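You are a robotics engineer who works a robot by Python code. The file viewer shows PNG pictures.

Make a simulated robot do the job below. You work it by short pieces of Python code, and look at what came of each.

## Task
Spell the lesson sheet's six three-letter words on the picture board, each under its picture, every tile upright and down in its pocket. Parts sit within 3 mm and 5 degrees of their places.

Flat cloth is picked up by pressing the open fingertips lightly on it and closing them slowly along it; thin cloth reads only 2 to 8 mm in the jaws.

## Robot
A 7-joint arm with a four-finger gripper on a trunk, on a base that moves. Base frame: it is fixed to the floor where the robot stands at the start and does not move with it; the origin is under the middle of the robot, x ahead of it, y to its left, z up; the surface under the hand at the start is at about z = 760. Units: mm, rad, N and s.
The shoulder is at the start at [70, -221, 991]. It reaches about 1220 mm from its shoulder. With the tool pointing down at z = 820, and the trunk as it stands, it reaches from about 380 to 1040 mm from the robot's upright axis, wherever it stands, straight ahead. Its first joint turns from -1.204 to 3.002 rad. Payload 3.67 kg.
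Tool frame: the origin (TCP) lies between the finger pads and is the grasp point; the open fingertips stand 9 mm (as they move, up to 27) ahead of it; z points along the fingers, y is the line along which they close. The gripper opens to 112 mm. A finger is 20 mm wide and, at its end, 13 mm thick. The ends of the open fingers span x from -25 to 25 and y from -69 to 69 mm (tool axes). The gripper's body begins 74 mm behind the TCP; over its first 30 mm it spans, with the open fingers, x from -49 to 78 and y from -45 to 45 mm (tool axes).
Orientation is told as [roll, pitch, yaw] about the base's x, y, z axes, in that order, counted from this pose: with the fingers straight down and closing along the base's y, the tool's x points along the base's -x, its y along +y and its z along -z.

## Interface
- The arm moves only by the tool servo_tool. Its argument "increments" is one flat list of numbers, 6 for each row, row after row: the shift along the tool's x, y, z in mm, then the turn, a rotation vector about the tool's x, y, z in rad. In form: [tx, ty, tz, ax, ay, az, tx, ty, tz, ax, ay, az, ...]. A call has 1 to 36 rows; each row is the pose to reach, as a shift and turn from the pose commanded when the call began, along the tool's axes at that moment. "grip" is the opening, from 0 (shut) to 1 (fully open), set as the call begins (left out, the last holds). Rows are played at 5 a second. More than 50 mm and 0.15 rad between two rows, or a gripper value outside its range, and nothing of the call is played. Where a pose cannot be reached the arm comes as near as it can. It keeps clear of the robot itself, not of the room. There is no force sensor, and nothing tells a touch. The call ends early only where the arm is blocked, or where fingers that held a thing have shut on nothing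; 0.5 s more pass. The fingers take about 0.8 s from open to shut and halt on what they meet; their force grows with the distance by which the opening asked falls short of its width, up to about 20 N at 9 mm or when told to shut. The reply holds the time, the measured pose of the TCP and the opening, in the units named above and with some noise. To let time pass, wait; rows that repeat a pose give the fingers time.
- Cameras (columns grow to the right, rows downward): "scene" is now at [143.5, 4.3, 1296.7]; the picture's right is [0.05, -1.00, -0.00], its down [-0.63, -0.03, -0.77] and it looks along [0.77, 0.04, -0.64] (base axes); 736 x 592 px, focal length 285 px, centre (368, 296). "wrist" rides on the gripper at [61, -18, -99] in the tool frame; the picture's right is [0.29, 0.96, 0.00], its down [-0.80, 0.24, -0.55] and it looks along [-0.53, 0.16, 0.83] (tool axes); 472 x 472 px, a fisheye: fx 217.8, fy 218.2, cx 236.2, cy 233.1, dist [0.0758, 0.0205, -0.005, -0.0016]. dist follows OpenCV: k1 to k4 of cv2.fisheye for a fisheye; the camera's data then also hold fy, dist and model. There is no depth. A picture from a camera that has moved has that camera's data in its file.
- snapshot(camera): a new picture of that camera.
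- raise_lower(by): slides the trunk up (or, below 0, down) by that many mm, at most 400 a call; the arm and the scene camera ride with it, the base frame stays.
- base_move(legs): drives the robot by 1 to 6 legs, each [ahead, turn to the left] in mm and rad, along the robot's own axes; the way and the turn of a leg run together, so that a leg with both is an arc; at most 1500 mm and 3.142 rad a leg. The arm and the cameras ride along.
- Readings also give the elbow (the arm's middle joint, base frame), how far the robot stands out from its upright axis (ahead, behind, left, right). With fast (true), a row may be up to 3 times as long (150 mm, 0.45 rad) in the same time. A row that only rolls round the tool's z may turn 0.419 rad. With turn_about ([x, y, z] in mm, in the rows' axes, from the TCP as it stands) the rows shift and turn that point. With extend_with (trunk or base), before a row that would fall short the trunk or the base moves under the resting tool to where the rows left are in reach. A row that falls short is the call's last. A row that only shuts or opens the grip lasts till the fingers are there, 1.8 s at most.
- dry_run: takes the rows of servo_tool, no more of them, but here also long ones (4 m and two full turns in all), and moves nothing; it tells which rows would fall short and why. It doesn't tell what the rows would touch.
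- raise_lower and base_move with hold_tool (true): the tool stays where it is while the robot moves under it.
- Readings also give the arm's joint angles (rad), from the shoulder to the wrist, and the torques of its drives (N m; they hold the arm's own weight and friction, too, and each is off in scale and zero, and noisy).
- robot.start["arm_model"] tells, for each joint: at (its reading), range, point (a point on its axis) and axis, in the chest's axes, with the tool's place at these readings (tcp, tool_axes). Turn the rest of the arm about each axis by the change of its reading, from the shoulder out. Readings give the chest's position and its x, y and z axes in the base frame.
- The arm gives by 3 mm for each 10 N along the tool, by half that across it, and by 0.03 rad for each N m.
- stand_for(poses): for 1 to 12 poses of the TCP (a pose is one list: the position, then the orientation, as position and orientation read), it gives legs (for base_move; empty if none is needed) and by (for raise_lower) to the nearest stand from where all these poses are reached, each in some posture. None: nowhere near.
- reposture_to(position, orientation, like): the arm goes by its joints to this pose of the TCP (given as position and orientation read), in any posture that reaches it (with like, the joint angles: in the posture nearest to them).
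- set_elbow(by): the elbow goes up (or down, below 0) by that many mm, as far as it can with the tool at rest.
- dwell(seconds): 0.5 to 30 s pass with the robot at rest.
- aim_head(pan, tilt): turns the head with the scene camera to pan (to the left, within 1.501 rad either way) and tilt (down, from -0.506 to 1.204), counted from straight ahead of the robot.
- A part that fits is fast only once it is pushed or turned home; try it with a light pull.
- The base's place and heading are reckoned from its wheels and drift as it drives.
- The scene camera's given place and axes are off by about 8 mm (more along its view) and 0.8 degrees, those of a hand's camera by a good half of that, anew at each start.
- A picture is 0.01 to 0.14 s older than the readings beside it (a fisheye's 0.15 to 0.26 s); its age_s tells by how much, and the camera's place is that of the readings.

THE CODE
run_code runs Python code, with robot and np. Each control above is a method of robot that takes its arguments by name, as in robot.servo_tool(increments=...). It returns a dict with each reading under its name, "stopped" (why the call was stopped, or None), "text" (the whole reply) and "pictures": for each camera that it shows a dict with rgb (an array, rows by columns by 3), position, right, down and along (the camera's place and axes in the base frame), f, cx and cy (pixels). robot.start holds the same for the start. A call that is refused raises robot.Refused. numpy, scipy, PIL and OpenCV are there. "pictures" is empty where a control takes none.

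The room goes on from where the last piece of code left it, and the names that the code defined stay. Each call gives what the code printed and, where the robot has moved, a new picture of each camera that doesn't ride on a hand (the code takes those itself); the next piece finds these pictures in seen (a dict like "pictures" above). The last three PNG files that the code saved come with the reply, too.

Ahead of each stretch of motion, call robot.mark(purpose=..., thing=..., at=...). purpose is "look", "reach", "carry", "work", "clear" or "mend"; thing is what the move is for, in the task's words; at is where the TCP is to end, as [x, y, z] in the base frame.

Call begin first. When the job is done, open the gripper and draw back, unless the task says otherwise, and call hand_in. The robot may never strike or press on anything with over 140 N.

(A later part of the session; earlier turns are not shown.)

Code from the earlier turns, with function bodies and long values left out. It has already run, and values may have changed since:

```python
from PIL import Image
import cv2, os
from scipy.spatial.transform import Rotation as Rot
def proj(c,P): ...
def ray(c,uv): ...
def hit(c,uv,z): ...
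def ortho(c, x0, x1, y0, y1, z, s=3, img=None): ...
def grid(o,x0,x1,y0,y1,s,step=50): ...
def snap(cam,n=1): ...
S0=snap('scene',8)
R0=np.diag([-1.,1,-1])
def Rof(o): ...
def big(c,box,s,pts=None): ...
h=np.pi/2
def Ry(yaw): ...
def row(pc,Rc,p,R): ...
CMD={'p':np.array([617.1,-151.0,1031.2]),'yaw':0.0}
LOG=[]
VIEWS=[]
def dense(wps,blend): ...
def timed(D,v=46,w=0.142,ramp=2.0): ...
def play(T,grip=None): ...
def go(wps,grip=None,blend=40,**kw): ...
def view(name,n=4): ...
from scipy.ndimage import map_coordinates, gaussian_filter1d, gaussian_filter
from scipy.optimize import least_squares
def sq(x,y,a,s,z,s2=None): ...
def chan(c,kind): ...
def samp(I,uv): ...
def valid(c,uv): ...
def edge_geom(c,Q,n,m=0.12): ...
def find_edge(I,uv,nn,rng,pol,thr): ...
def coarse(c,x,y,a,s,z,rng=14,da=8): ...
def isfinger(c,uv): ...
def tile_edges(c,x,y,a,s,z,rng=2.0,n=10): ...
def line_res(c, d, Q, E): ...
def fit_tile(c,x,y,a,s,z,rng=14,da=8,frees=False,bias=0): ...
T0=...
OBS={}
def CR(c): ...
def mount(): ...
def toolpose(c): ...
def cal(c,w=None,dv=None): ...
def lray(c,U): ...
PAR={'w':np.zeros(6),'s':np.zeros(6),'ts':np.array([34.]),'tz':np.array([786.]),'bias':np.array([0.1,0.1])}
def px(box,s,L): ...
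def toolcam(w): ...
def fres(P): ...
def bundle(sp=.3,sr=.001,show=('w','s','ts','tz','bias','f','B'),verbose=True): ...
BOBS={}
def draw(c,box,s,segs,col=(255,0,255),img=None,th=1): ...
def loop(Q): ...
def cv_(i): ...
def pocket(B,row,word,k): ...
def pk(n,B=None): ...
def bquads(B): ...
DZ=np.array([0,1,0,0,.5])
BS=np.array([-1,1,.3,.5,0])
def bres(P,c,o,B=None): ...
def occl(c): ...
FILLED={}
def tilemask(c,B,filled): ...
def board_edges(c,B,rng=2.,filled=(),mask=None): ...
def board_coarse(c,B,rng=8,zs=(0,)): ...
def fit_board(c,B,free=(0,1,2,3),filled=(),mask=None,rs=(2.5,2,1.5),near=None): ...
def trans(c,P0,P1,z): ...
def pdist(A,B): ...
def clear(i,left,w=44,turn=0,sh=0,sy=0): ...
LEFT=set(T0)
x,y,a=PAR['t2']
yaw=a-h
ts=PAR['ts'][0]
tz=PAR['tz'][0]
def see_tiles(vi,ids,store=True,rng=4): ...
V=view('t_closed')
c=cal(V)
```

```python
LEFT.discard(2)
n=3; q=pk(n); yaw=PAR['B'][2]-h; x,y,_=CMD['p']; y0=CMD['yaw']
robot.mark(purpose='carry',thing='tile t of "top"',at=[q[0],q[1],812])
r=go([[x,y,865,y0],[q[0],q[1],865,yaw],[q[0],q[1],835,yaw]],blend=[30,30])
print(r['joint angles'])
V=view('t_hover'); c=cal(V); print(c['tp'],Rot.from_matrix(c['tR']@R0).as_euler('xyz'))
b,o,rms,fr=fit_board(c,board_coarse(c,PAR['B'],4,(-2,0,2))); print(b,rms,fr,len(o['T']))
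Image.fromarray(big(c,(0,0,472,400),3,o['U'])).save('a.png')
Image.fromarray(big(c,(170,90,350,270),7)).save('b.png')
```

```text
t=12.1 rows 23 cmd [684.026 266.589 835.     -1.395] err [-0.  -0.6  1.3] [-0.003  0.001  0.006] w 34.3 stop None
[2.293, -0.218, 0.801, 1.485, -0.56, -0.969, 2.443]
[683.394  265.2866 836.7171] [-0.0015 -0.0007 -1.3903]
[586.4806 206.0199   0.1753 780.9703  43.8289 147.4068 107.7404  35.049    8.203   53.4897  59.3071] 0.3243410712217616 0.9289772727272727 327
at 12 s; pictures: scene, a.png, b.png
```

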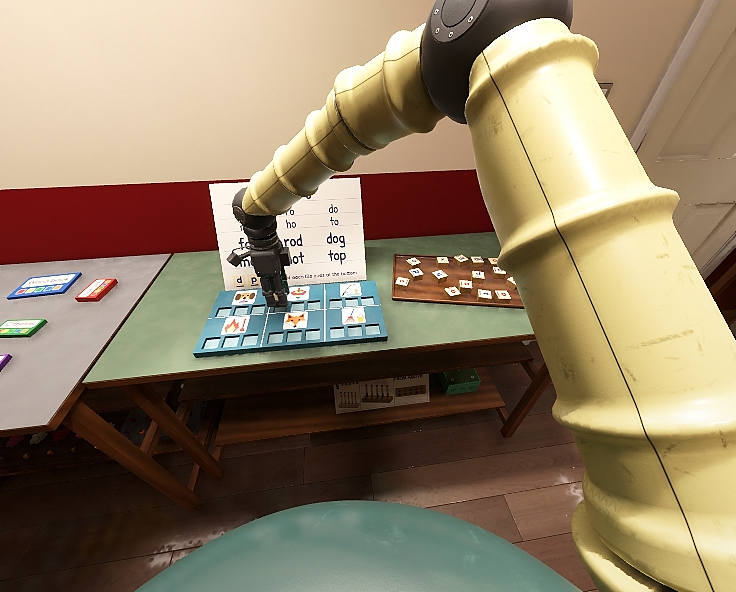

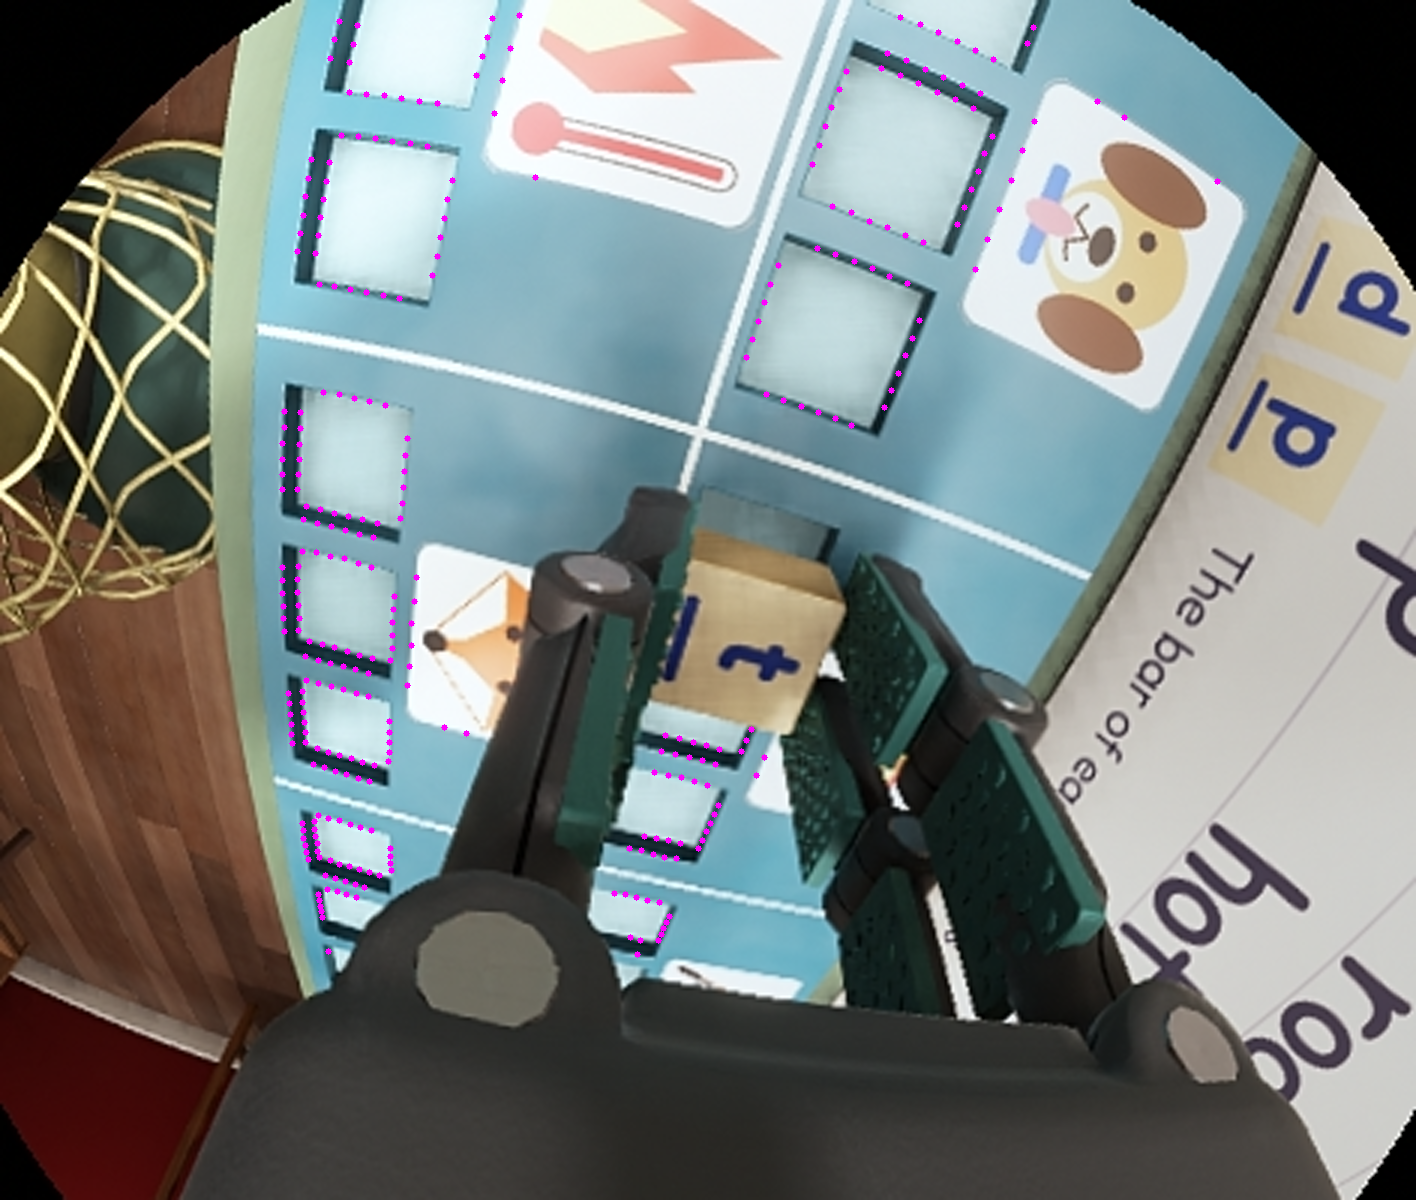

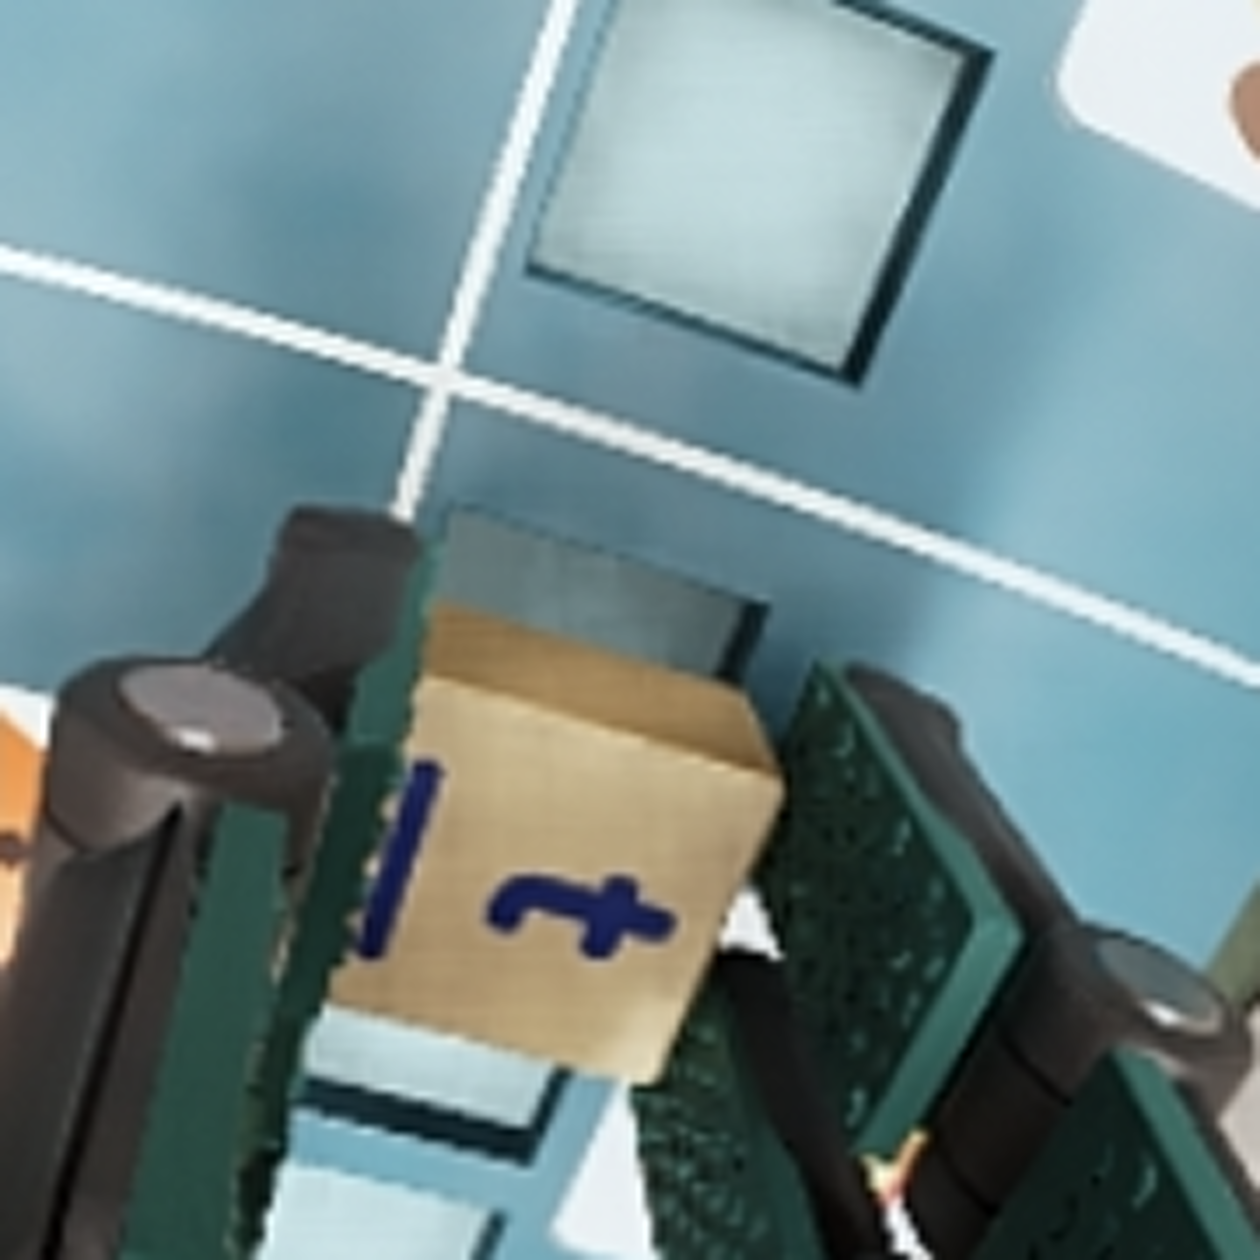

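```python
if len(PAR['B'])==11: PAR['B']=np.r_[PAR['B'],35.]; PAR['B'][7]=37
def bquads(B,f=0.):
    u=np.array([np.cos(B[2]),np.sin(B[2])]); l=np.array([-u[1],u[0]]); n=np.arange(18)
    C=B[:2]+np.outer(B[6]*(1-n//9),u)+np.outer(-((n//3)%3-1)*B[5]-(n%3-1)*B[4],l); C=np.vstack([C,C[1::3]+u*B[9]]); C=np.c_[C,np.full(24,B[3]-f*B[8])]
    return C[:,None]+sq(0,0,B[2],1,0)[None]*np.r_[[B[7]*(1-f)+f*B[11]]*18,[B[10]]*6][:,None,None]
def bres(P,c,o,B=None):
    B=P['B'] if B is None else B
    f=DZ[o['T']][:,None,None]; Q=bquads(B)[o['N']]*(1-f)+f*bquads(B,1.)[o['N']]-np.asarray(c['position']); i=np.arange(len(Q))
    n=np.cross(Q[i,o['E']],Q[i,(o['E']+1)%4]); n/=np.linalg.norm(n,axis=1,keepdims=True); n*=-np.sign((n*Q.mean(1)).sum(1))[:,None]
    d=o['d']@np.stack([c['right'],c['down'],c['along']])
    return (d*n).sum(1)*c['f']-BS[o['T']]*P['bias'][0 if c.get('model')=='fisheye' else 1]
GM=np.zeros((472,472),np.uint8)
cv2.fillPoly(GM,[np.round(np.array([(0,1420),(0,1200),(130,1190),(200,1050),(320,980),(365,900),(435,870),(525,620),(525,555),(590,540),(630,478),(700,485),(705,515),(840,550),(865,545),(920,565),(985,660),(1050,690),(1050,760),(1150,970),(1250,1040),(1416,1200),(1416,1420)])/3).astype(np.int32)],1)
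GM=cv2.dilate(GM,np.ones((7,7),np.uint8))
occl0=occl
def occl(c):
    if c.get('model')=='fisheye' and c['rd']['width']<38: return GM.astype(float)
    if c.get('model')=='fisheye' and c['rd']['width']<50: return cv2.dilate(GM,np.ones((9,29),np.uint8)).astype(float)
    return occl0(c)
def board_edges(c,B,rng=2.,filled=(),mask=None):
    I=chan(c,'r'); G=chan(c,'g'); M=occl(c)+tilemask(c,B,filled)+(0 if mask is None else mask); Q=bquads(B); Q1=bquads(B,1.); o=dict(U=[],N=[],E=[],T=[])
    def add(p,ok,n,e,t):
        ok=ok&valid(c,p)&(samp(M,p)<.1); o['U']+=list(p[ok]); o['N']+=[n]*ok.sum(); o['E']+=[e]*ok.sum(); o['T']+=[t]*ok.sum()
    for n in range(24):
        if n in filled: continue
        if (Q[n].mean(0)-c['position'])@c['along']<20: continue
        m=6 if n<18 else 9
        g0=edge_geom(c,Q[n],m,.2); g1=edge_geom(c,Q1[n],m,.2)
        for e in range(4):
            uv,nn=g0[e]
            if n>=18: p,ok,_=find_edge(I,uv,nn,rng,-1,8); add(p,ok,n,e,3); continue
            wv=((uv-g1[e][0])*nn).sum(1); w=wv.mean()
            if w>3.5:
                p,ok,_=find_edge(G,uv,nn,rng,1,12); add(p,ok,n,e,0)
                p,ok,_=find_edge(G,uv-nn*wv[:,None],nn,rng,-1,12); add(p,ok,n,e,1)
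            elif w>1.5:
                m=uv-nn*wv[:,None]/2; p1,k1,_=find_edge(G,m+nn,nn,rng,1,12); p2,k2,_=find_edge(G,m-nn,nn,rng,-1,12)
                add((p1+p2)/2,k1&k2&(np.abs(((p1-p2)*nn).sum(1)-2.7)<1.6),n,e,4)
            elif w<-1.:
                p,ok,b=find_edge(I,uv,nn,rng,-1,6); add(p,ok&(samp(G,p+nn)>samp(G,p+2.5*nn)-8),n,e,2)
    o={k:np.array(v) for k,v in o.items()}; o['d']=lray(c,o['U']); return o
b0=PAR['B'].copy(); b0[:4]=b[:4]
b,o,rms,fr=fit_board(c,b0,free=range(12),rs=(3,2.5,2,1.5)); print(b,rms,fr,len(o['T']))
res=bres(PAR,c,o,b); print([(t,(o['T']==t).sum(),res[o['T']==t].mean().round(2),res[o['T']==t].std().round(2)) for t in range(5)])
BOBS[4]=o; PAR['B']=b.copy()
for v in(0,1,'s'):
    bb,oo,rms,fr=fit_board(cal(S0) if v=='s' else cv_(v),b); BOBS[v]=oo; print(v,bb[:4],rms,fr)
bundle(sp=.4)
c=cv_(4)
Image.fromarray(draw(c,(80,0,350,290),4.5,sum([loop(Q) for Q in bquads(PAR['B'])[[1,2,3,4,5,11,12,13,14,18,21]]],[]))).save('a.png')
```

```text
[595.5783 222.7906   0.1742 803.9178  37.3284 125.754   91.6605  30.2723   7.0531  44.8372  49.2987  28.8198] 0.15875844949853932 0.994535519125683 182
[(0, np.int64(58), np.float64(-0.0), np.float64(0.14)), (1, np.int64(59), np.float64(-0.02), np.float64(0.13)), (2, np.int64(37), np.float64(-0.02), np.float64(0.21)), (3, np.int64(16), np.float64(0.01), np.float64(0.16)), (4, np.int64(12), np.float64(0.14), np.float64(0.05))]
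0 [588.076  208.6298   0.2079 813.5692] 0.42793093668361826 0.6966292134831461
1 [581.349  238.5197   0.275  779.9194] 0.1770346696406643 1.0
s [598.9118 221.5578   0.173  805.8454] 0.44658979266829146 0.7181818181818181
w [-0.2246 -6.9889  0.0433  0.0054  0.0002 -0.0013] +- [0.3562 0.2341 0.8786 0.0008 0.0008 0.0012]
s [-20.2935  -9.3642   1.2349  -0.0044   0.0072   0.0157] +- [1.3475 2.283  1.7554 0.0019 0.0018 0.0021]
ts [33.1155] +- [0.0794]
tz [788.4999] +- [0.8413]
bias [0.3293 0.2849] +- [0.0206 0.0201]
v0 [ 0.8022  0.5246 -0.8437 -0.0013 -0.0018 -0.0039] +- [0.3102 0.3079 0.3134 0.0008 0.0008 0.0006]
v1 [-0.436  -0.7782 -0.0496  0.0023  0.0027 -0.0001] +- [0.2372 0.2307 0.2343 0.0008 0.0009 0.0006]
f [ 8.6992 24.8842 25.0342  5.3421  1.1951] +- [0.6883 0.8312 0.2126 0.1809 0.2549]
B [593.5445 222.3904   0.1787 802.8106  38.0284 127.8887  93.6047  30.8481   7.082   45.7097  49.9448  29.3491] +- [0.4243 0.4055 0.0015 0.849  0.098  0.2796 0.2527 0.0986 0.2023 0.1655 0.2176 0.2374]
v2 [ 0.3044  0.0831  0.6492 -0.0011  0.0003 -0.0013] +- [0.2246 0.219  0.2439 0.0008 0.0008 0.0006]
v3 [-0.1393 -0.3716  0.3467 -0.0006  0.     -0.0013] +- [0.2246 0.2191 0.2438 0.0008 0.0008 0.0006]
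v4 [-0.4988  0.557  -0.1045  0.0016  0.0017  0.0059] +- [0.3697 0.3776 0.3456 0.0009 0.001  0.0009]
rms 0.7253716998677889
at 12 s; pictures: a.png
```

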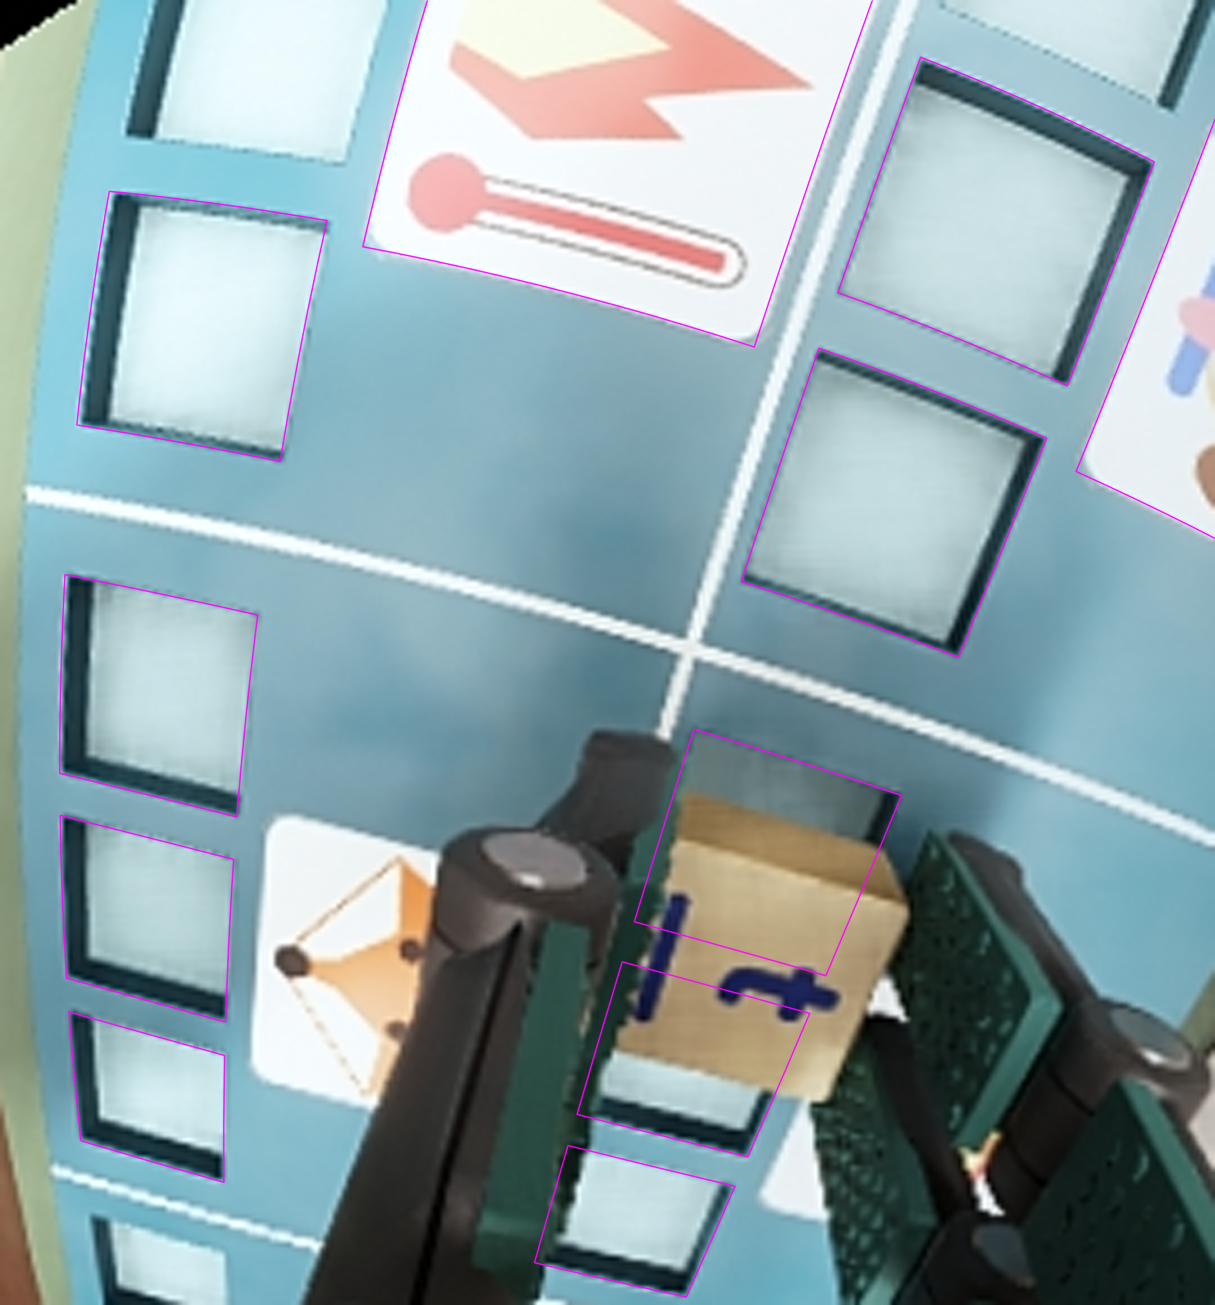

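```python
PAR['w']=np.array([-1.5061,-6.8568,1.3504,0.0058,0.0013,-0.0056]); PAR['s']=np.array([-9.6974,-5.5996,0.4099,-0.0015,0.013,0.0086])
for k in list(PAR):
    if k[0]=='v': PAR[k]=np.zeros(6)
BOBS.clear(); c=cv_(4)
b0=np.array([586.4806,206.0199,0.1753,780.9703,43.8289,147.4068,107.7404,35.6,8.2,52.8,58.,33.9])
b,o,rms,fr=fit_board(c,b0,free=[0,1,2,4,5,6,7,8,9,10,11],rs=(2.5,2,1.5)); print(b,rms,fr,len(o['T']))
res=bres(PAR,c,o,b); print([(t,int((o['T']==t).sum()),float(res[o['T']==t].mean().round(2)),float(res[o['T']==t].std().round(2))) for t in range(5)])
BOBS[4]=o; PAR['B']=b.copy()
for v in(0,1,'s'):
    cc=cal(S0) if v=='s' else cv_(v)
    bb,oo,rms,fr=fit_board(cc,board_coarse(cc,b,4),free=(0,1,2)); BOBS[v]=oo; print(v,bb[:4],rms,fr,len(oo['T']))
bundle(sp=.4)
c=cv_(4)
Image.fromarray(big(c,(80,0,420,350),3.6,o['U'])).save('a.png')
```

```text
[586.4025 205.7683   0.175  780.9703  43.9651 147.8328 107.8733  35.5227   8.1936  52.7938  58.0363  33.7655] 0.1731440076383935 0.9967637540453075 308
[(0, 81, -0.03, 0.19), (1, 82, -0.01, 0.11), (2, 46, 0.02, 0.22), (3, 75, 0.01, 0.16), (4, 24, 0.12, 0.16)]
0 [585.6468 206.075    0.1748 780.9703] 0.18990374990068018 0.9850299401197605 329
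1 [586.3284 206.7102   0.1761 780.9703] 0.3344949849409069 0.9736842105263158 111
s [586.3938 204.9826   0.1756 780.9703] 0.22407720272680118 0.9335180055401662 337
w [-1.4723 -6.7492  1.2094  0.0064  0.0019 -0.0045] +- [0.342  0.2213 0.872  0.0007 0.0006 0.0012]
s [-10.837   -4.6933   1.7004  -0.0017   0.0135   0.0078] +- [1.1867 1.6536 1.5908 0.0014 0.0016 0.0017]
ts [32.9986] +- [0.0737]
tz [787.2429] +- [0.8277]
bias [0.3648 0.2613] +- [0.0192 0.0197]
v0 [-0.0887  0.0517  0.2083 -0.0004 -0.0014 -0.0001] +- [0.2915 0.2895 0.2953 0.0007 0.0008 0.0006]
v1 [-0.4008 -0.067  -0.8026  0.      0.0017  0.0005] +- [0.2305 0.2248 0.2185 0.0008 0.0008 0.0006]
f [ 8.6696 24.3202 24.56    5.3756  0.6364] +- [0.6883 0.8277 0.2082 0.1782 0.2503]
B [585.9802 205.8794   0.1742 781.0579  43.9509 147.9307 108.0741  35.6079   8.0902  52.8654  58.2103  33.7273] +- [0.3876 0.3667 0.0012 0.8291 0.0736 0.2123 0.1753 0.0814 0.1678 0.0992 0.1115 0.1847]
v2 [ 0.5229  0.2386  0.4033 -0.0006  0.0003 -0.0003] +- [0.2203 0.2151 0.229  0.0008 0.0008 0.0006]
v3 [ 0.0794 -0.2173  0.0995 -0.     -0.     -0.0003] +- [0.2203 0.2152 0.2289 0.0008 0.0008 0.0006]
v4 [-0.0955  0.0016  0.0886  0.0003  0.0015 -0.0001] +- [0.3675 0.368  0.2794 0.0007 0.0008 0.0007]
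rms 0.49715271793835886
at 12 s; pictures: a.png
```

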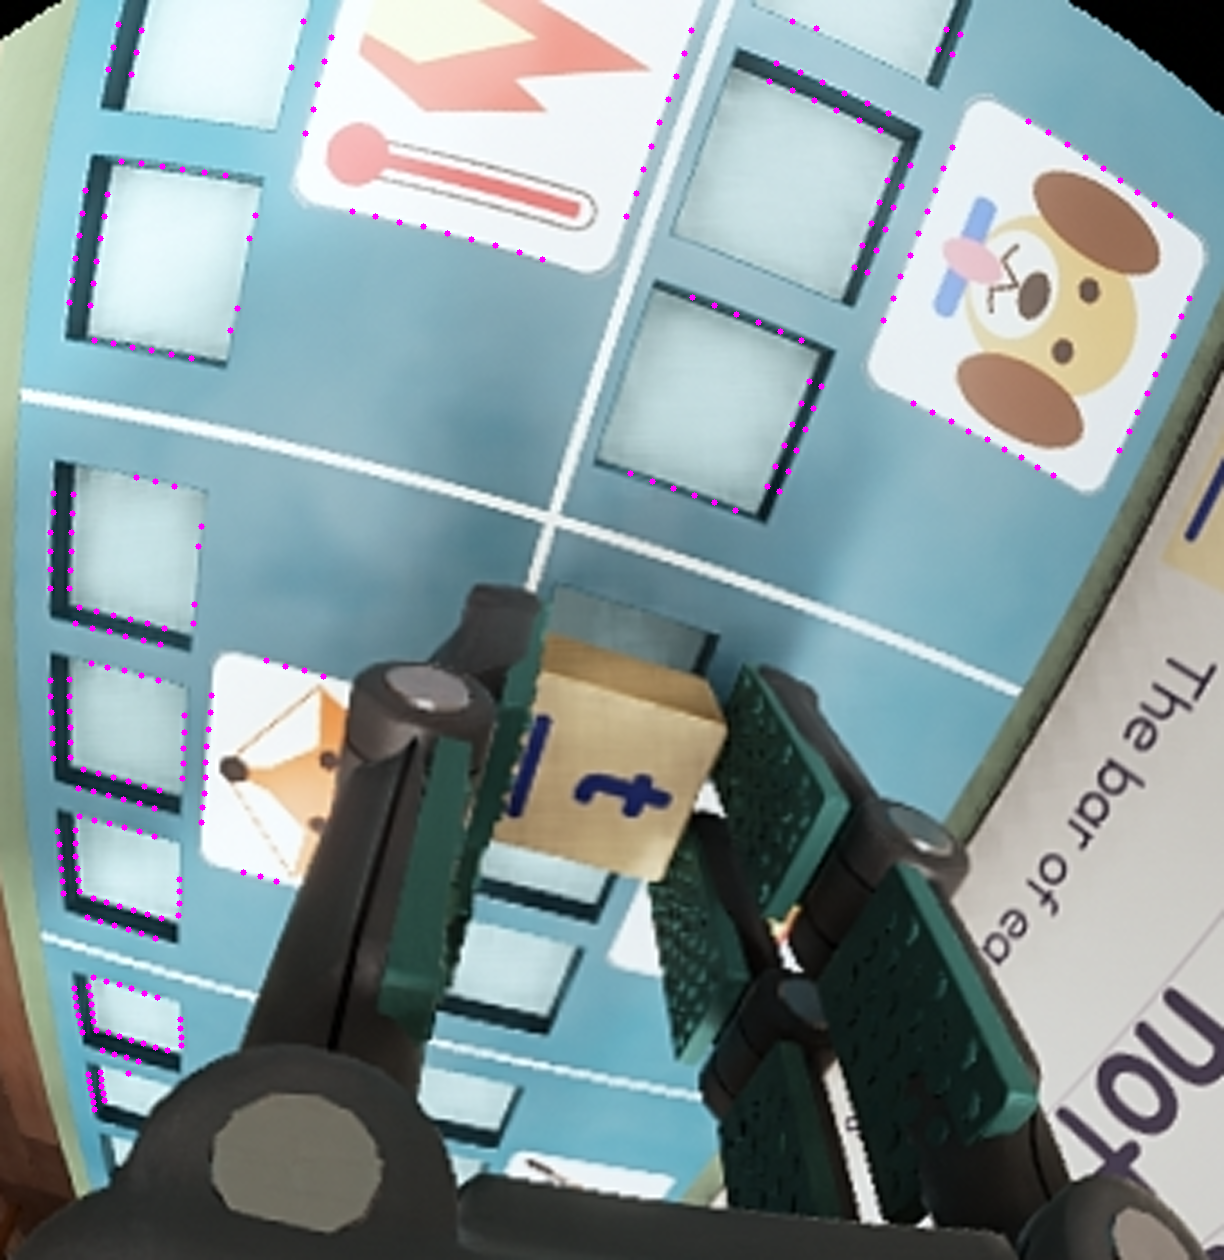

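```python
def cedge(c,a,b,inside,n=12,rng=2.5,m=(.1,.9),gam=2.0):
    t=np.linspace(*m,n); P=a+(b-a)*t[:,None]; uv=proj(c,P); d=proj(c,P+(b-a)*.01)-uv; d/=np.linalg.norm(d,axis=1,keepdims=True)
    nn=np.stack([d[:,1],-d[:,0]],1); nn*=np.sign(((uv-proj(c,inside))*nn).sum(1))[:,None]
    ts_=np.arange(-rng-1.5,rng+1.51,.25); F=(c['rgb']/255.)**gam
    pr=np.stack([samp(F[...,k],uv[:,None]+nn[:,None]*ts_[None,:,None]) for k in range(3)],-1)
    g=np.linalg.norm(gaussian_filter1d(pr,2.4,axis=1,order=1,mode='nearest'),axis=-1)*4
    k=g[:,6:-6].argmax(1)+6; i=np.arange(n); A,B_,C_=g[i,k-1],g[i,k],g[i,k+1]
    off=ts_[k]+.25*np.clip(.5*(A-C_)/np.minimum(A-2*B_+C_,-1e-9),-1,1); ok=(B_>.02)&(B_>=A)&(B_>=C_)
    return (uv+nn*off[:,None])[ok]
def held_segs(q):
    x,y,z,a,pit,s=q; R=Rot.from_euler('zy',[a,pit]).as_matrix(); c0=np.array([x,y,z]); k=s/2
    f=lambda *p:c0+R@np.array(p)
    return [(f(k,-k,0),f(k,k,0),f(0,0,0),(.15,.9)),(f(-k,-k,0),f(-k,k,0),f(0,0,0),(.15,.88)),(f(-k,k,0),f(k,k,0),f(0,0,0),(.1,.9)),(f(k,-k,20),f(k,k,20),f(k,0,0),(.15,.85)),(f(k,k,0),f(k,k,20),f(k,0,10),(.2,.8))]
def segres(c,U,a,b,ins):
    p=c['position']; n=np.cross(a-p,b-p); n/=np.linalg.norm(n); n*=-np.sign(n@(ins-p)); return ray(c,U)@n*c['f']
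def fit_held(V,q0,sd=(5,5,.4,.03,.02,.2),use=(0,1,2,3)):
    c=toolcam(PAR['w']); c['rgb']=V['rgb']; q=np.array(q0,float)
    for rr in(3.5,2,1.25):
        S=held_segs(q); U={j:cedge(c,*S[j][:3],n=14 if j<4 else 6,rng=rr,m=S[j][3]) for j in use}
        def f(q):
            S=held_segs(q); return np.concatenate([segres(c,U[j],*S[j][:3])/.5 for j in use]+[(q-q0)/sd])
        s=least_squares(f,q,loss='soft_l1',f_scale=1.); q=s.x
    S=held_segs(q); info=[(len(U[j]),float(np.median(segres(c,U[j],*S[j][:3])).round(2)),float(segres(c,U[j],*S[j][:3]).std().round(2))) for j in use]
    return q,info,c,U
c3=cv_(3); pred=c3['tR'].T@(np.r_[PAR['t2'][:2],PAR['tz']]-c3['tp']); print('pred',pred)
for V_ in(VIEWS[2],VIEWS[3],VIEWS[4]):
  for sd in((5,5,.05,.03,.05,3),(5,5,5,.03,.002,3)):
    q,info,c,U=fit_held(V_,np.r_[pred,0,0,33.4],sd,use=(0,1,2,3,4)); print(V_['name'],q,info)
img=big(c,(205,160,295,255),12,np.concatenate(list(U.values())))
Image.fromarray(draw(c,(205,160,295,255),12,[s[:2] for s in held_segs(q)],(255,0,0),img)).save('a.png')
```

```text
pred [-0.9771  0.2991 18.9515]
numpy/_core/fromnumeric.py:3860: RuntimeWarning: Mean of empty slice.
  return _methods._mean(a, axis=axis, dtype=dtype,
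numpy/_core/_methods.py:144: RuntimeWarning: invalid value encountered in scalar divide
  ret = ret.dtype.type(ret / rcount)
numpy/_core/_methods.py:222: RuntimeWarning: Degrees of freedom <= 0 for slice
  ret = _var(a, axis=axis, dtype=dtype, out=out, ddof=ddof,
numpy/_core/_methods.py:180: RuntimeWarning: invalid value encountered in divide
  arrmean = um.true_divide(arrmean, div, out=arrmean,
numpy/_core/_methods.py:214: RuntimeWarning: invalid value encountered in scalar divide
  ret = ret.dtype.type(ret / rcount)
t_grasp [-0.9293  0.3559 18.9516  0.0103 -0.0209 32.7412] [(14, -0.01, 0.35), (14, -0.01, 0.18), (14, -0.02, 0.19), (0, nan, nan), (5, 0.13, 0.15)]
t_grasp [-1.1088  0.1877 19.1362  0.007  -0.0004 33.1063] [(14, 0.09, 0.37), (14, -0.03, 0.23), (14, 0.07, 0.22), (0, nan, nan), (5, -0.28, 0.12)]
t_closed [-1.1493 -0.1338 18.9516  0.016  -0.0214 32.5949] [(14, 0.04, 0.4), (14, -0.05, 0.31), (14, 0.01, 0.28), (0, nan, nan), (1, 0.54, 0.0)]
t_closed [-1.3325 -0.284  19.1741  0.0124 -0.0002 33.0325] [(14, 0.1, 0.42), (14, -0.05, 0.28), (14, 0.04, 0.32), (0, nan, nan), (1, 0.11, 0.0)]
t_hover [-1.1784 -0.5027 18.9509  0.0046 -0.0058 33.5407] [(14, -0.01, 0.14), (14, -0.02, 0.4), (14, 0.07, 0.15), (14, 0.1, 0.17), (5, -0.35, 0.08)]
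t_hover [-1.2977 -0.4983 19.1102  0.0037 -0.0005 33.6334] [(14, 0.06, 0.14), (14, -0.02, 0.4), (14, 0.07, 0.15), (14, 0.03, 0.17), (5, -0.37, 0.07)]
at 12 s; pictures: a.png
```

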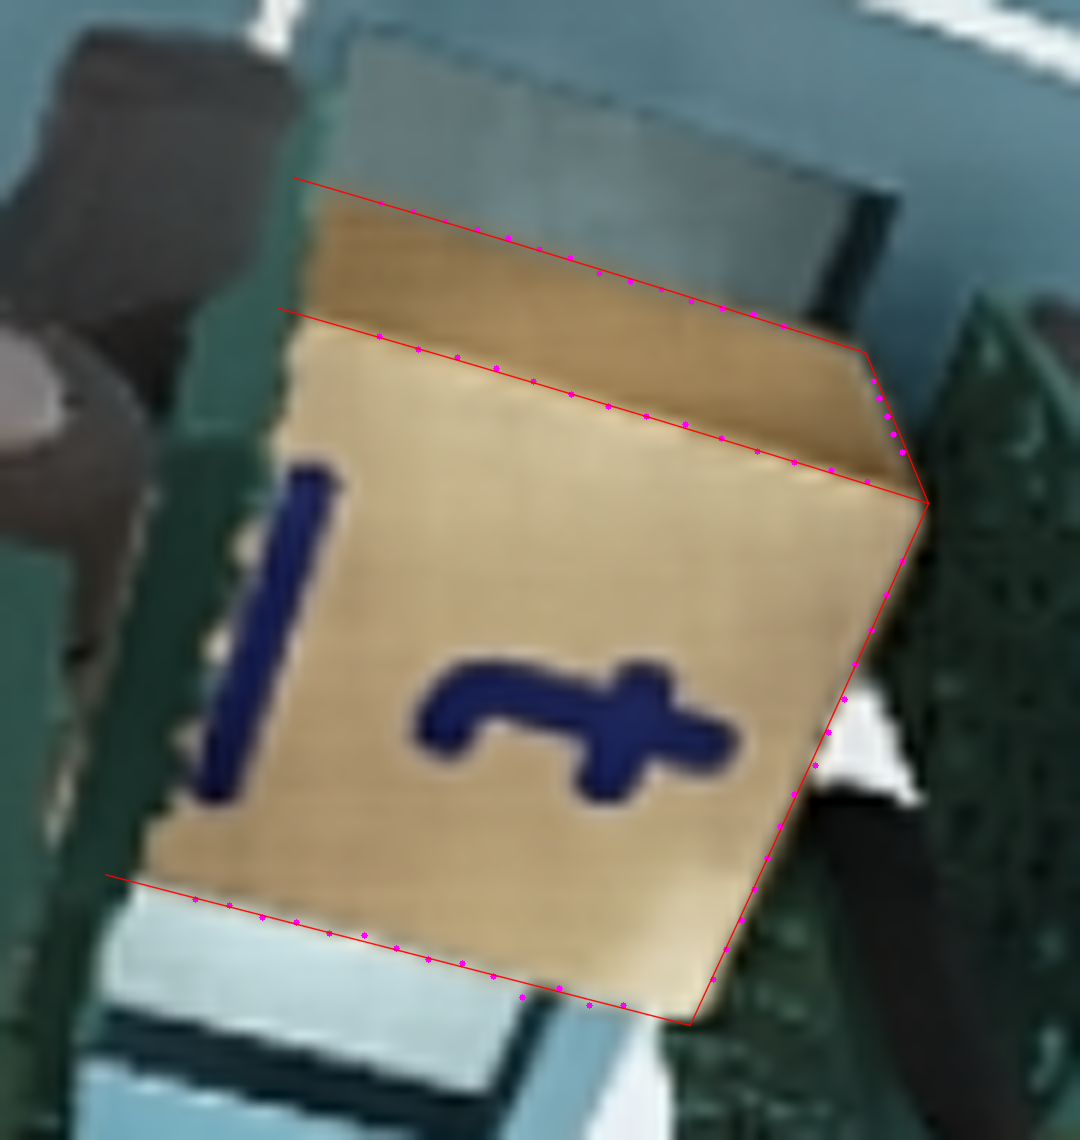

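```python
import warnings; warnings.filterwarnings('ignore')
def wrap(a,p=2*np.pi): return (a+p/2)%p-p/2
def align(V,n,q0,coarse_=True,use=(0,1,2,3)):
    c=cal(V); B=PAR['B']
    b,o,rms,fr=fit_board(c,board_coarse(c,B,3) if coarse_ else B,filled=set(FILLED))
    q,info,tc,U=fit_held(V,q0,sd=(3,.5,.4,.01,.01,.15),use=use)
    R=c['tR']@Rot.from_euler('zy',[q[3],q[4]]).as_matrix(); bot=c['tp']+c['tR']@q[:3]+R@[0,0,20]
    d=pk(n,b)-bot[:2]; da=wrap(b[2]-np.arctan2(R[1,1],R[0,1]),h); gap=bot[2]-b[3]
    print('  board d',(b-B)[:4].round(3),'rms %.2f in %.2f n %d'%(rms,fr,len(o['T'])),'| held',q.round(3),info)
    print('  need',d.round(2),'turn %.4f gap %.1f'%(da,gap),'tilt',R[:2,2].round(4))
    return dict(d=d,da=da,gap=gap,q=q,o=o,b=b,rms=rms,fr=fr,c=c,info=info)
HQ=np.r_[pred[0],-.3,pred[2],0,0,33.6]
A=align(VIEWS[4],3,HQ)
p=CMD['p']; t=np.r_[p[:2]+A['d'],p[2]-A['gap']+3,CMD['yaw']+A['da']]
r=go([t],v=8)
V=view('t_low'); A=align(V,3,HQ)
Image.fromarray(big(V,(170,110,350,270),7)).save('a.png')
```

```text
board d [ 0.208 -0.014  0.    -0.177] rms 0.18 in 1.00 n 310 | held [-1.201 -0.457 18.985  0.003 -0.003 33.597] [(14, 0.0, 0.14), (14, -0.03, 0.41), (14, -0.02, 0.15), (14, 0.03, 0.18)]
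  need [1.89 3.96] turn -0.0030 gap 16.9 tilt [-0.0009 -0.0036]
t=13.4 rows 4 cmd [685.914 270.547 821.147  -1.398] err [-0.1 -0.3 -0.6] [-0.003  0.001  0.001] w 34.3 stop None
  board d [ 0.765 -0.827 -0.001 -0.726] rms 0.19 in 0.99 n 305 | held [-1.248 -0.471 19.049  0.001 -0.002 33.569] [(14, -0.03, 0.13), (14, -0.09, 0.23), (14, 0.01, 0.09), (14, -0.01, 0.16)]
  need [-0.39 -0.04] turn 0.0016 gap 2.2 tilt [-0.0015 -0.0025]
at 13 s; pictures: scene, a.png
```

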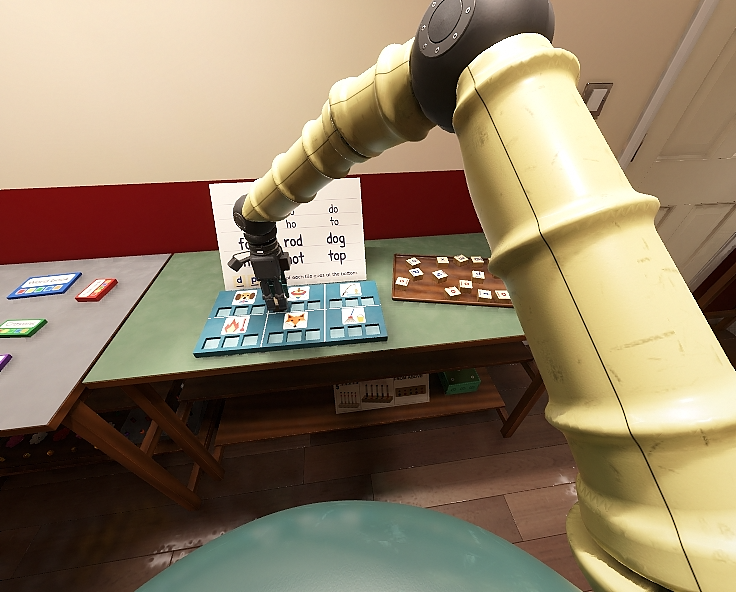

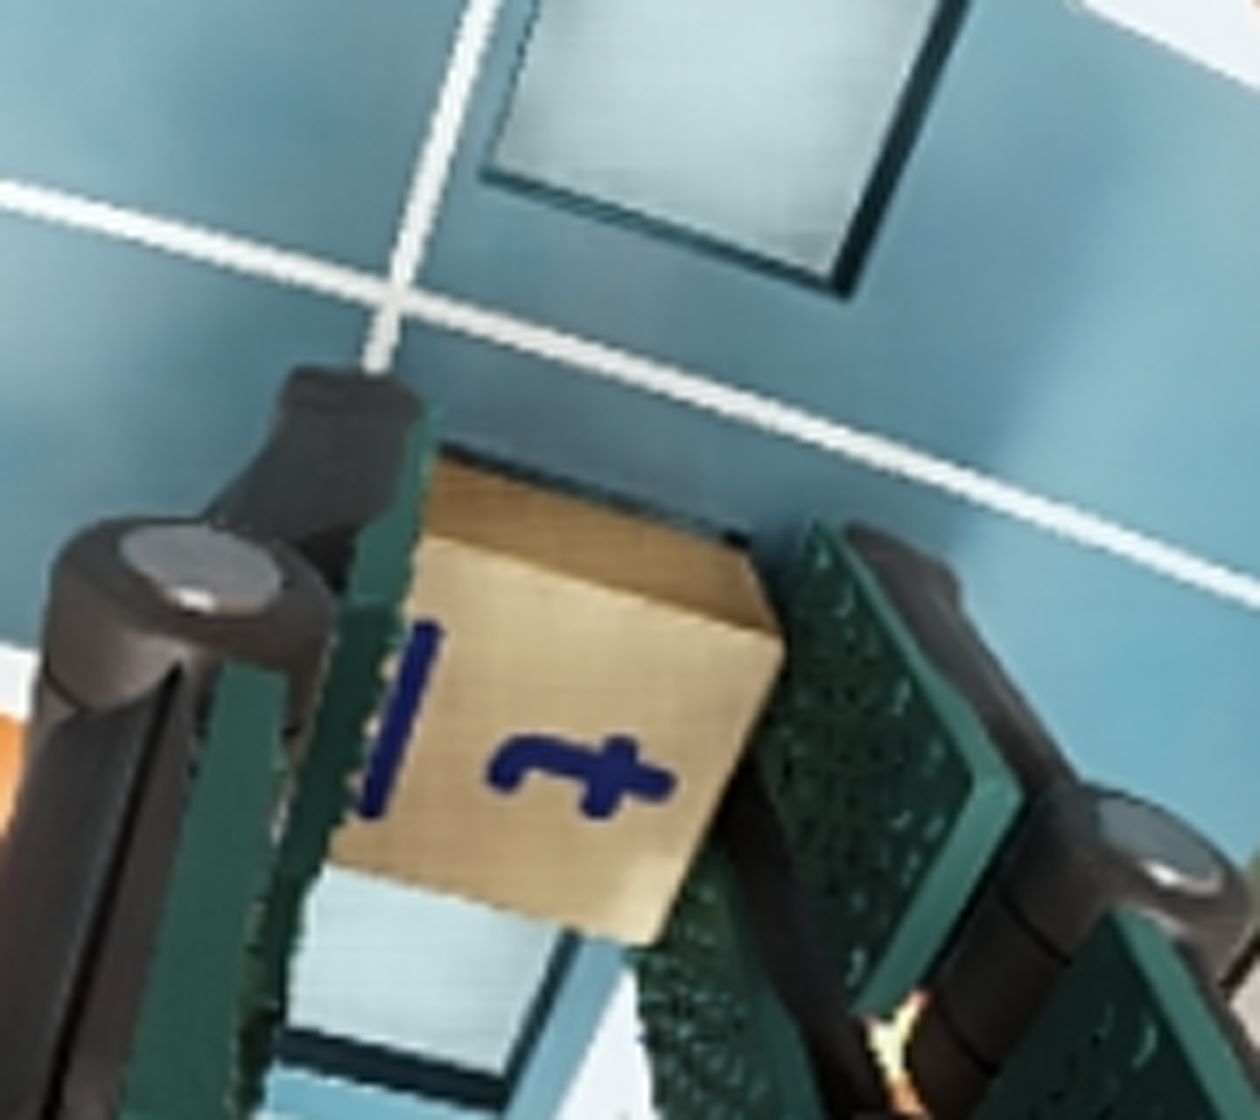

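```python
BOBS[5]=A['o']
p=CMD['p']; t=np.r_[p[:2]+A['d'],p[2]-A['gap']-8.0,CMD['yaw']+A['da']]
r=go([np.r_[t[:2],p[2]-2,t[3]],t],v=6,blend=1)
V=view('t_in'); A=align(V,3,HQ,use=(0,1,2))
print([l[1]['joint torques'] for l in LOG[-3:]])
Image.fromarray(big(V,(170,110,350,270),7)).save('a.png')
```

```text
t=14.4 rows 4 cmd [685.523 270.511 810.94   -1.396] err [ 0.2 -1.4  1.7] [-0.003  0.001 -0.001] w 34.3 stop None
  board d [ 0.348 -1.27   0.     0.   ] rms 0.19 in 0.99 n 295 | held [-1.252 -0.528 18.968  0.002 -0.002 33.604] [(14, -0.03, 0.14), (14, 0.02, 0.23), (14, -0.01, 0.09)]
  need [0.19 0.36] turn 0.0024 gap -6.4 tilt [-0.001 -0.002]
[[37.42, 14.03, 10.06, -18.71, -0.2, -0.05, 0.01], [37.95, 13.67, 9.33, -18.13, -0.22, 0.0, -0.04], [36.66, 13.43, 8.73, -18.57, -0.14, 0.14, 0.04]]
at 14 s; pictures: scene, a.png
```

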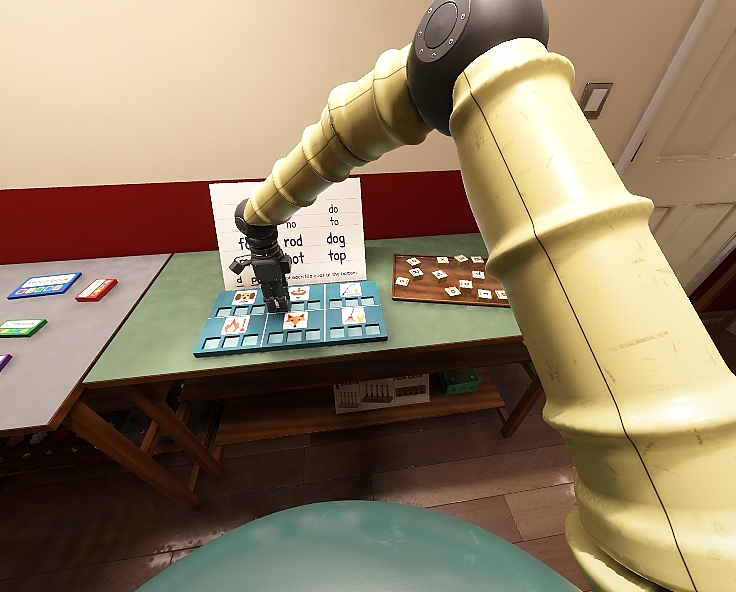

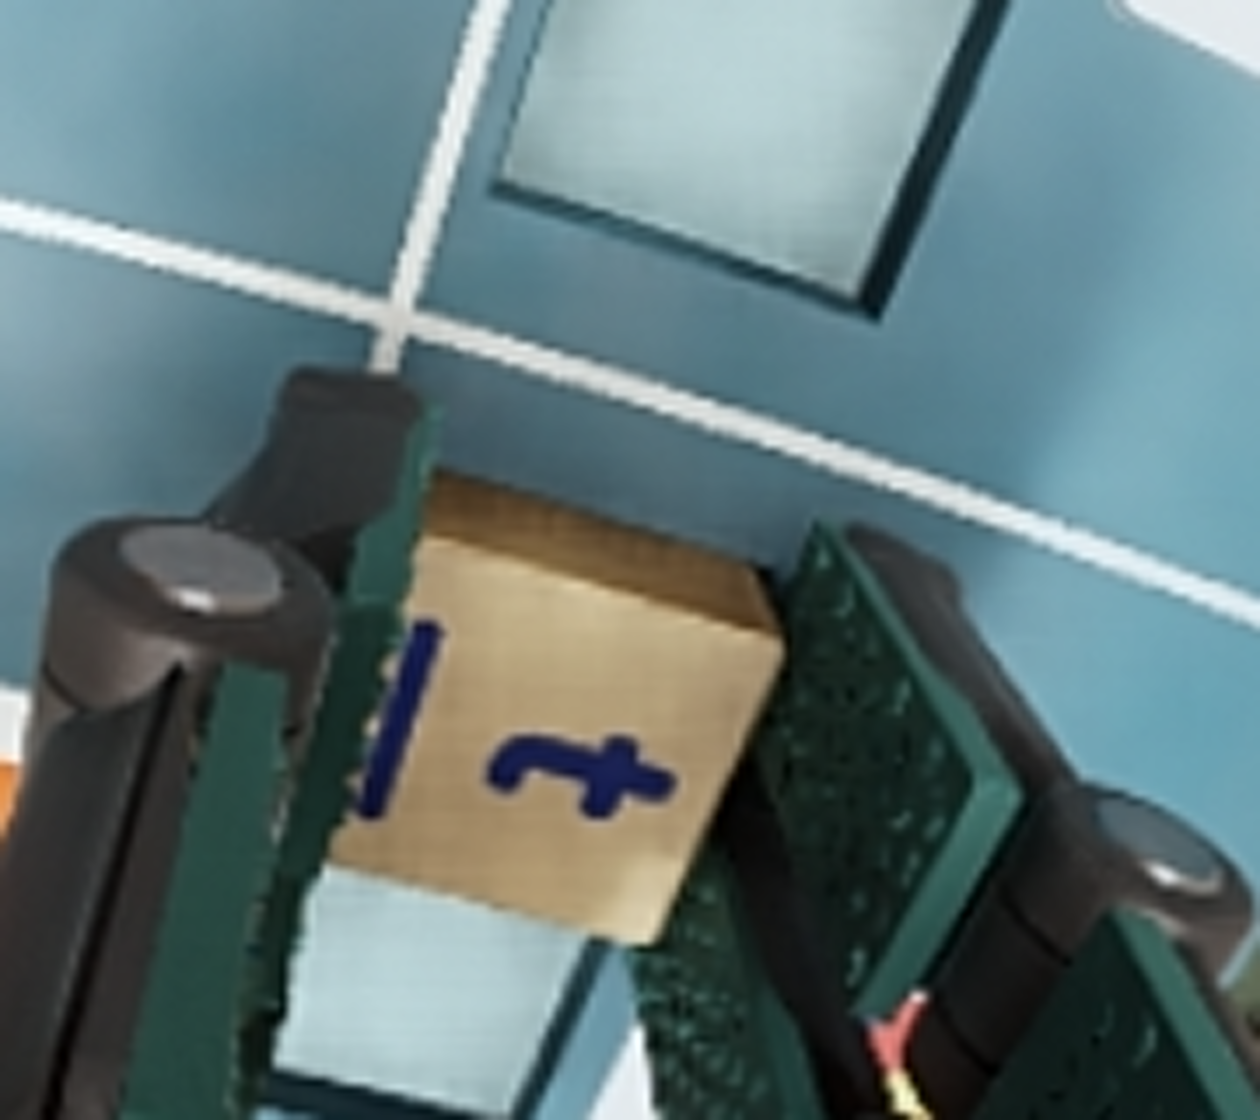

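```python
def here(): return np.r_[CMD['p'],CMD['yaw']]
def fl(v): return [float(x) for x in v]
def release(n,name,w=45):
    robot.mark(purpose='clear',thing=name,at=fl(CMD['p']))
    play(np.array([here()]),grip=w)
    V=view('rel%d'%n); FILLED[n]=name
    c=cal(V); b,o,rms,fr=fit_board(c,PAR['B'],filled=set(FILLED))
    q,info,tc,U=fit_held(V,np.r_[A['q'][:3],0,0,33.6],sd=(3,3,3,.03,.001,.01),use=(0,1,2))
    top=c['tp']+c['tR']@q[:3]; print('  released: off',(top[:2]-pk(n,b)).round(2),'top above board %.1f'%(top[2]-b[3]),'q',q.round(3),'board d',(b-PAR['B'])[:4].round(3))
    return V
V=release(3,'tile t of "top"')
Image.fromarray(big(V,(170,110,350,270),5)).save('a.png')
x,y,a=PAR['t6']; p=here()
robot.mark(purpose='reach',thing='tile o',at=[x,y,805.5])
r=go([[p[0],p[1],865,p[3]],[x,y,880,a]],blend=40)
V=view('o6_hover'); o=see_tiles(len(VIEWS)-1,LEFT)
Image.fromarray(grid(ortho(cal(V),720,1000,-490,-150,787.2,3.6),720,1000,-490,-150,3.6)).save('b.png')
```

```text
t=15.5 rows 1 cmd [685.523 270.511 810.94   -1.396] err [-0.5 -0.7 -0. ] [-0.003  0.001 -0.001] w 44.3 stop None
  released: off [ 0.01 -0.1 ] top above board 13.5 q [-1.147 -0.339 18.301  0.001 -0.    33.6  ] board d [ 0.63  -1.042  0.    -1.408]
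t=19.4 rows 17 cmd [ 765.554 -340.779  880.      -1.524] err [-0.8 -1.7 -1. ] [ 0.001 -0.001  0.005] w 44.3 stop None
  tile 3 d [-0.5 -1.9] 0.2 0.12 [10 10 10 10] 67
  tile 4 d [-0.5 -1.6] 0.2 0.07 [10 10 10 10] 70
  tile 5 d [-0.4 -1.4] -0.6 0.15 [10 10 10 10] 70
  tile 6 d [ 0.2 -1. ] -0.1 0.14 [10 10 10 10] 70
  tile 7 d [ 0.8 -1. ] 0.3 0.27 [10  9 10 10] 62
  tile 9 d [-0.8 -1.8] 0.7 0.14 [ 8 10 10  9] 62
  tile 10 d [-0.6 -1.4] -0.9 0.1 [10 10 10 10] 70
  tile 14 d [-0.7 -1.4] 0.1 0.17 [10 10 10 10] 70
  tile 15 d [-0.5 -1. ] 0.6 0.12 [10 10 10 10] 70
  tile 16 d [-0.  -0.7] -0.3 0.08 [10 10  9  0] 70
  tile 17 d [-0.7 -0.9] 0.6 0.16 [ 8 10  9  9] 69
at 19 s; pictures: scene, a.png, b.png
```

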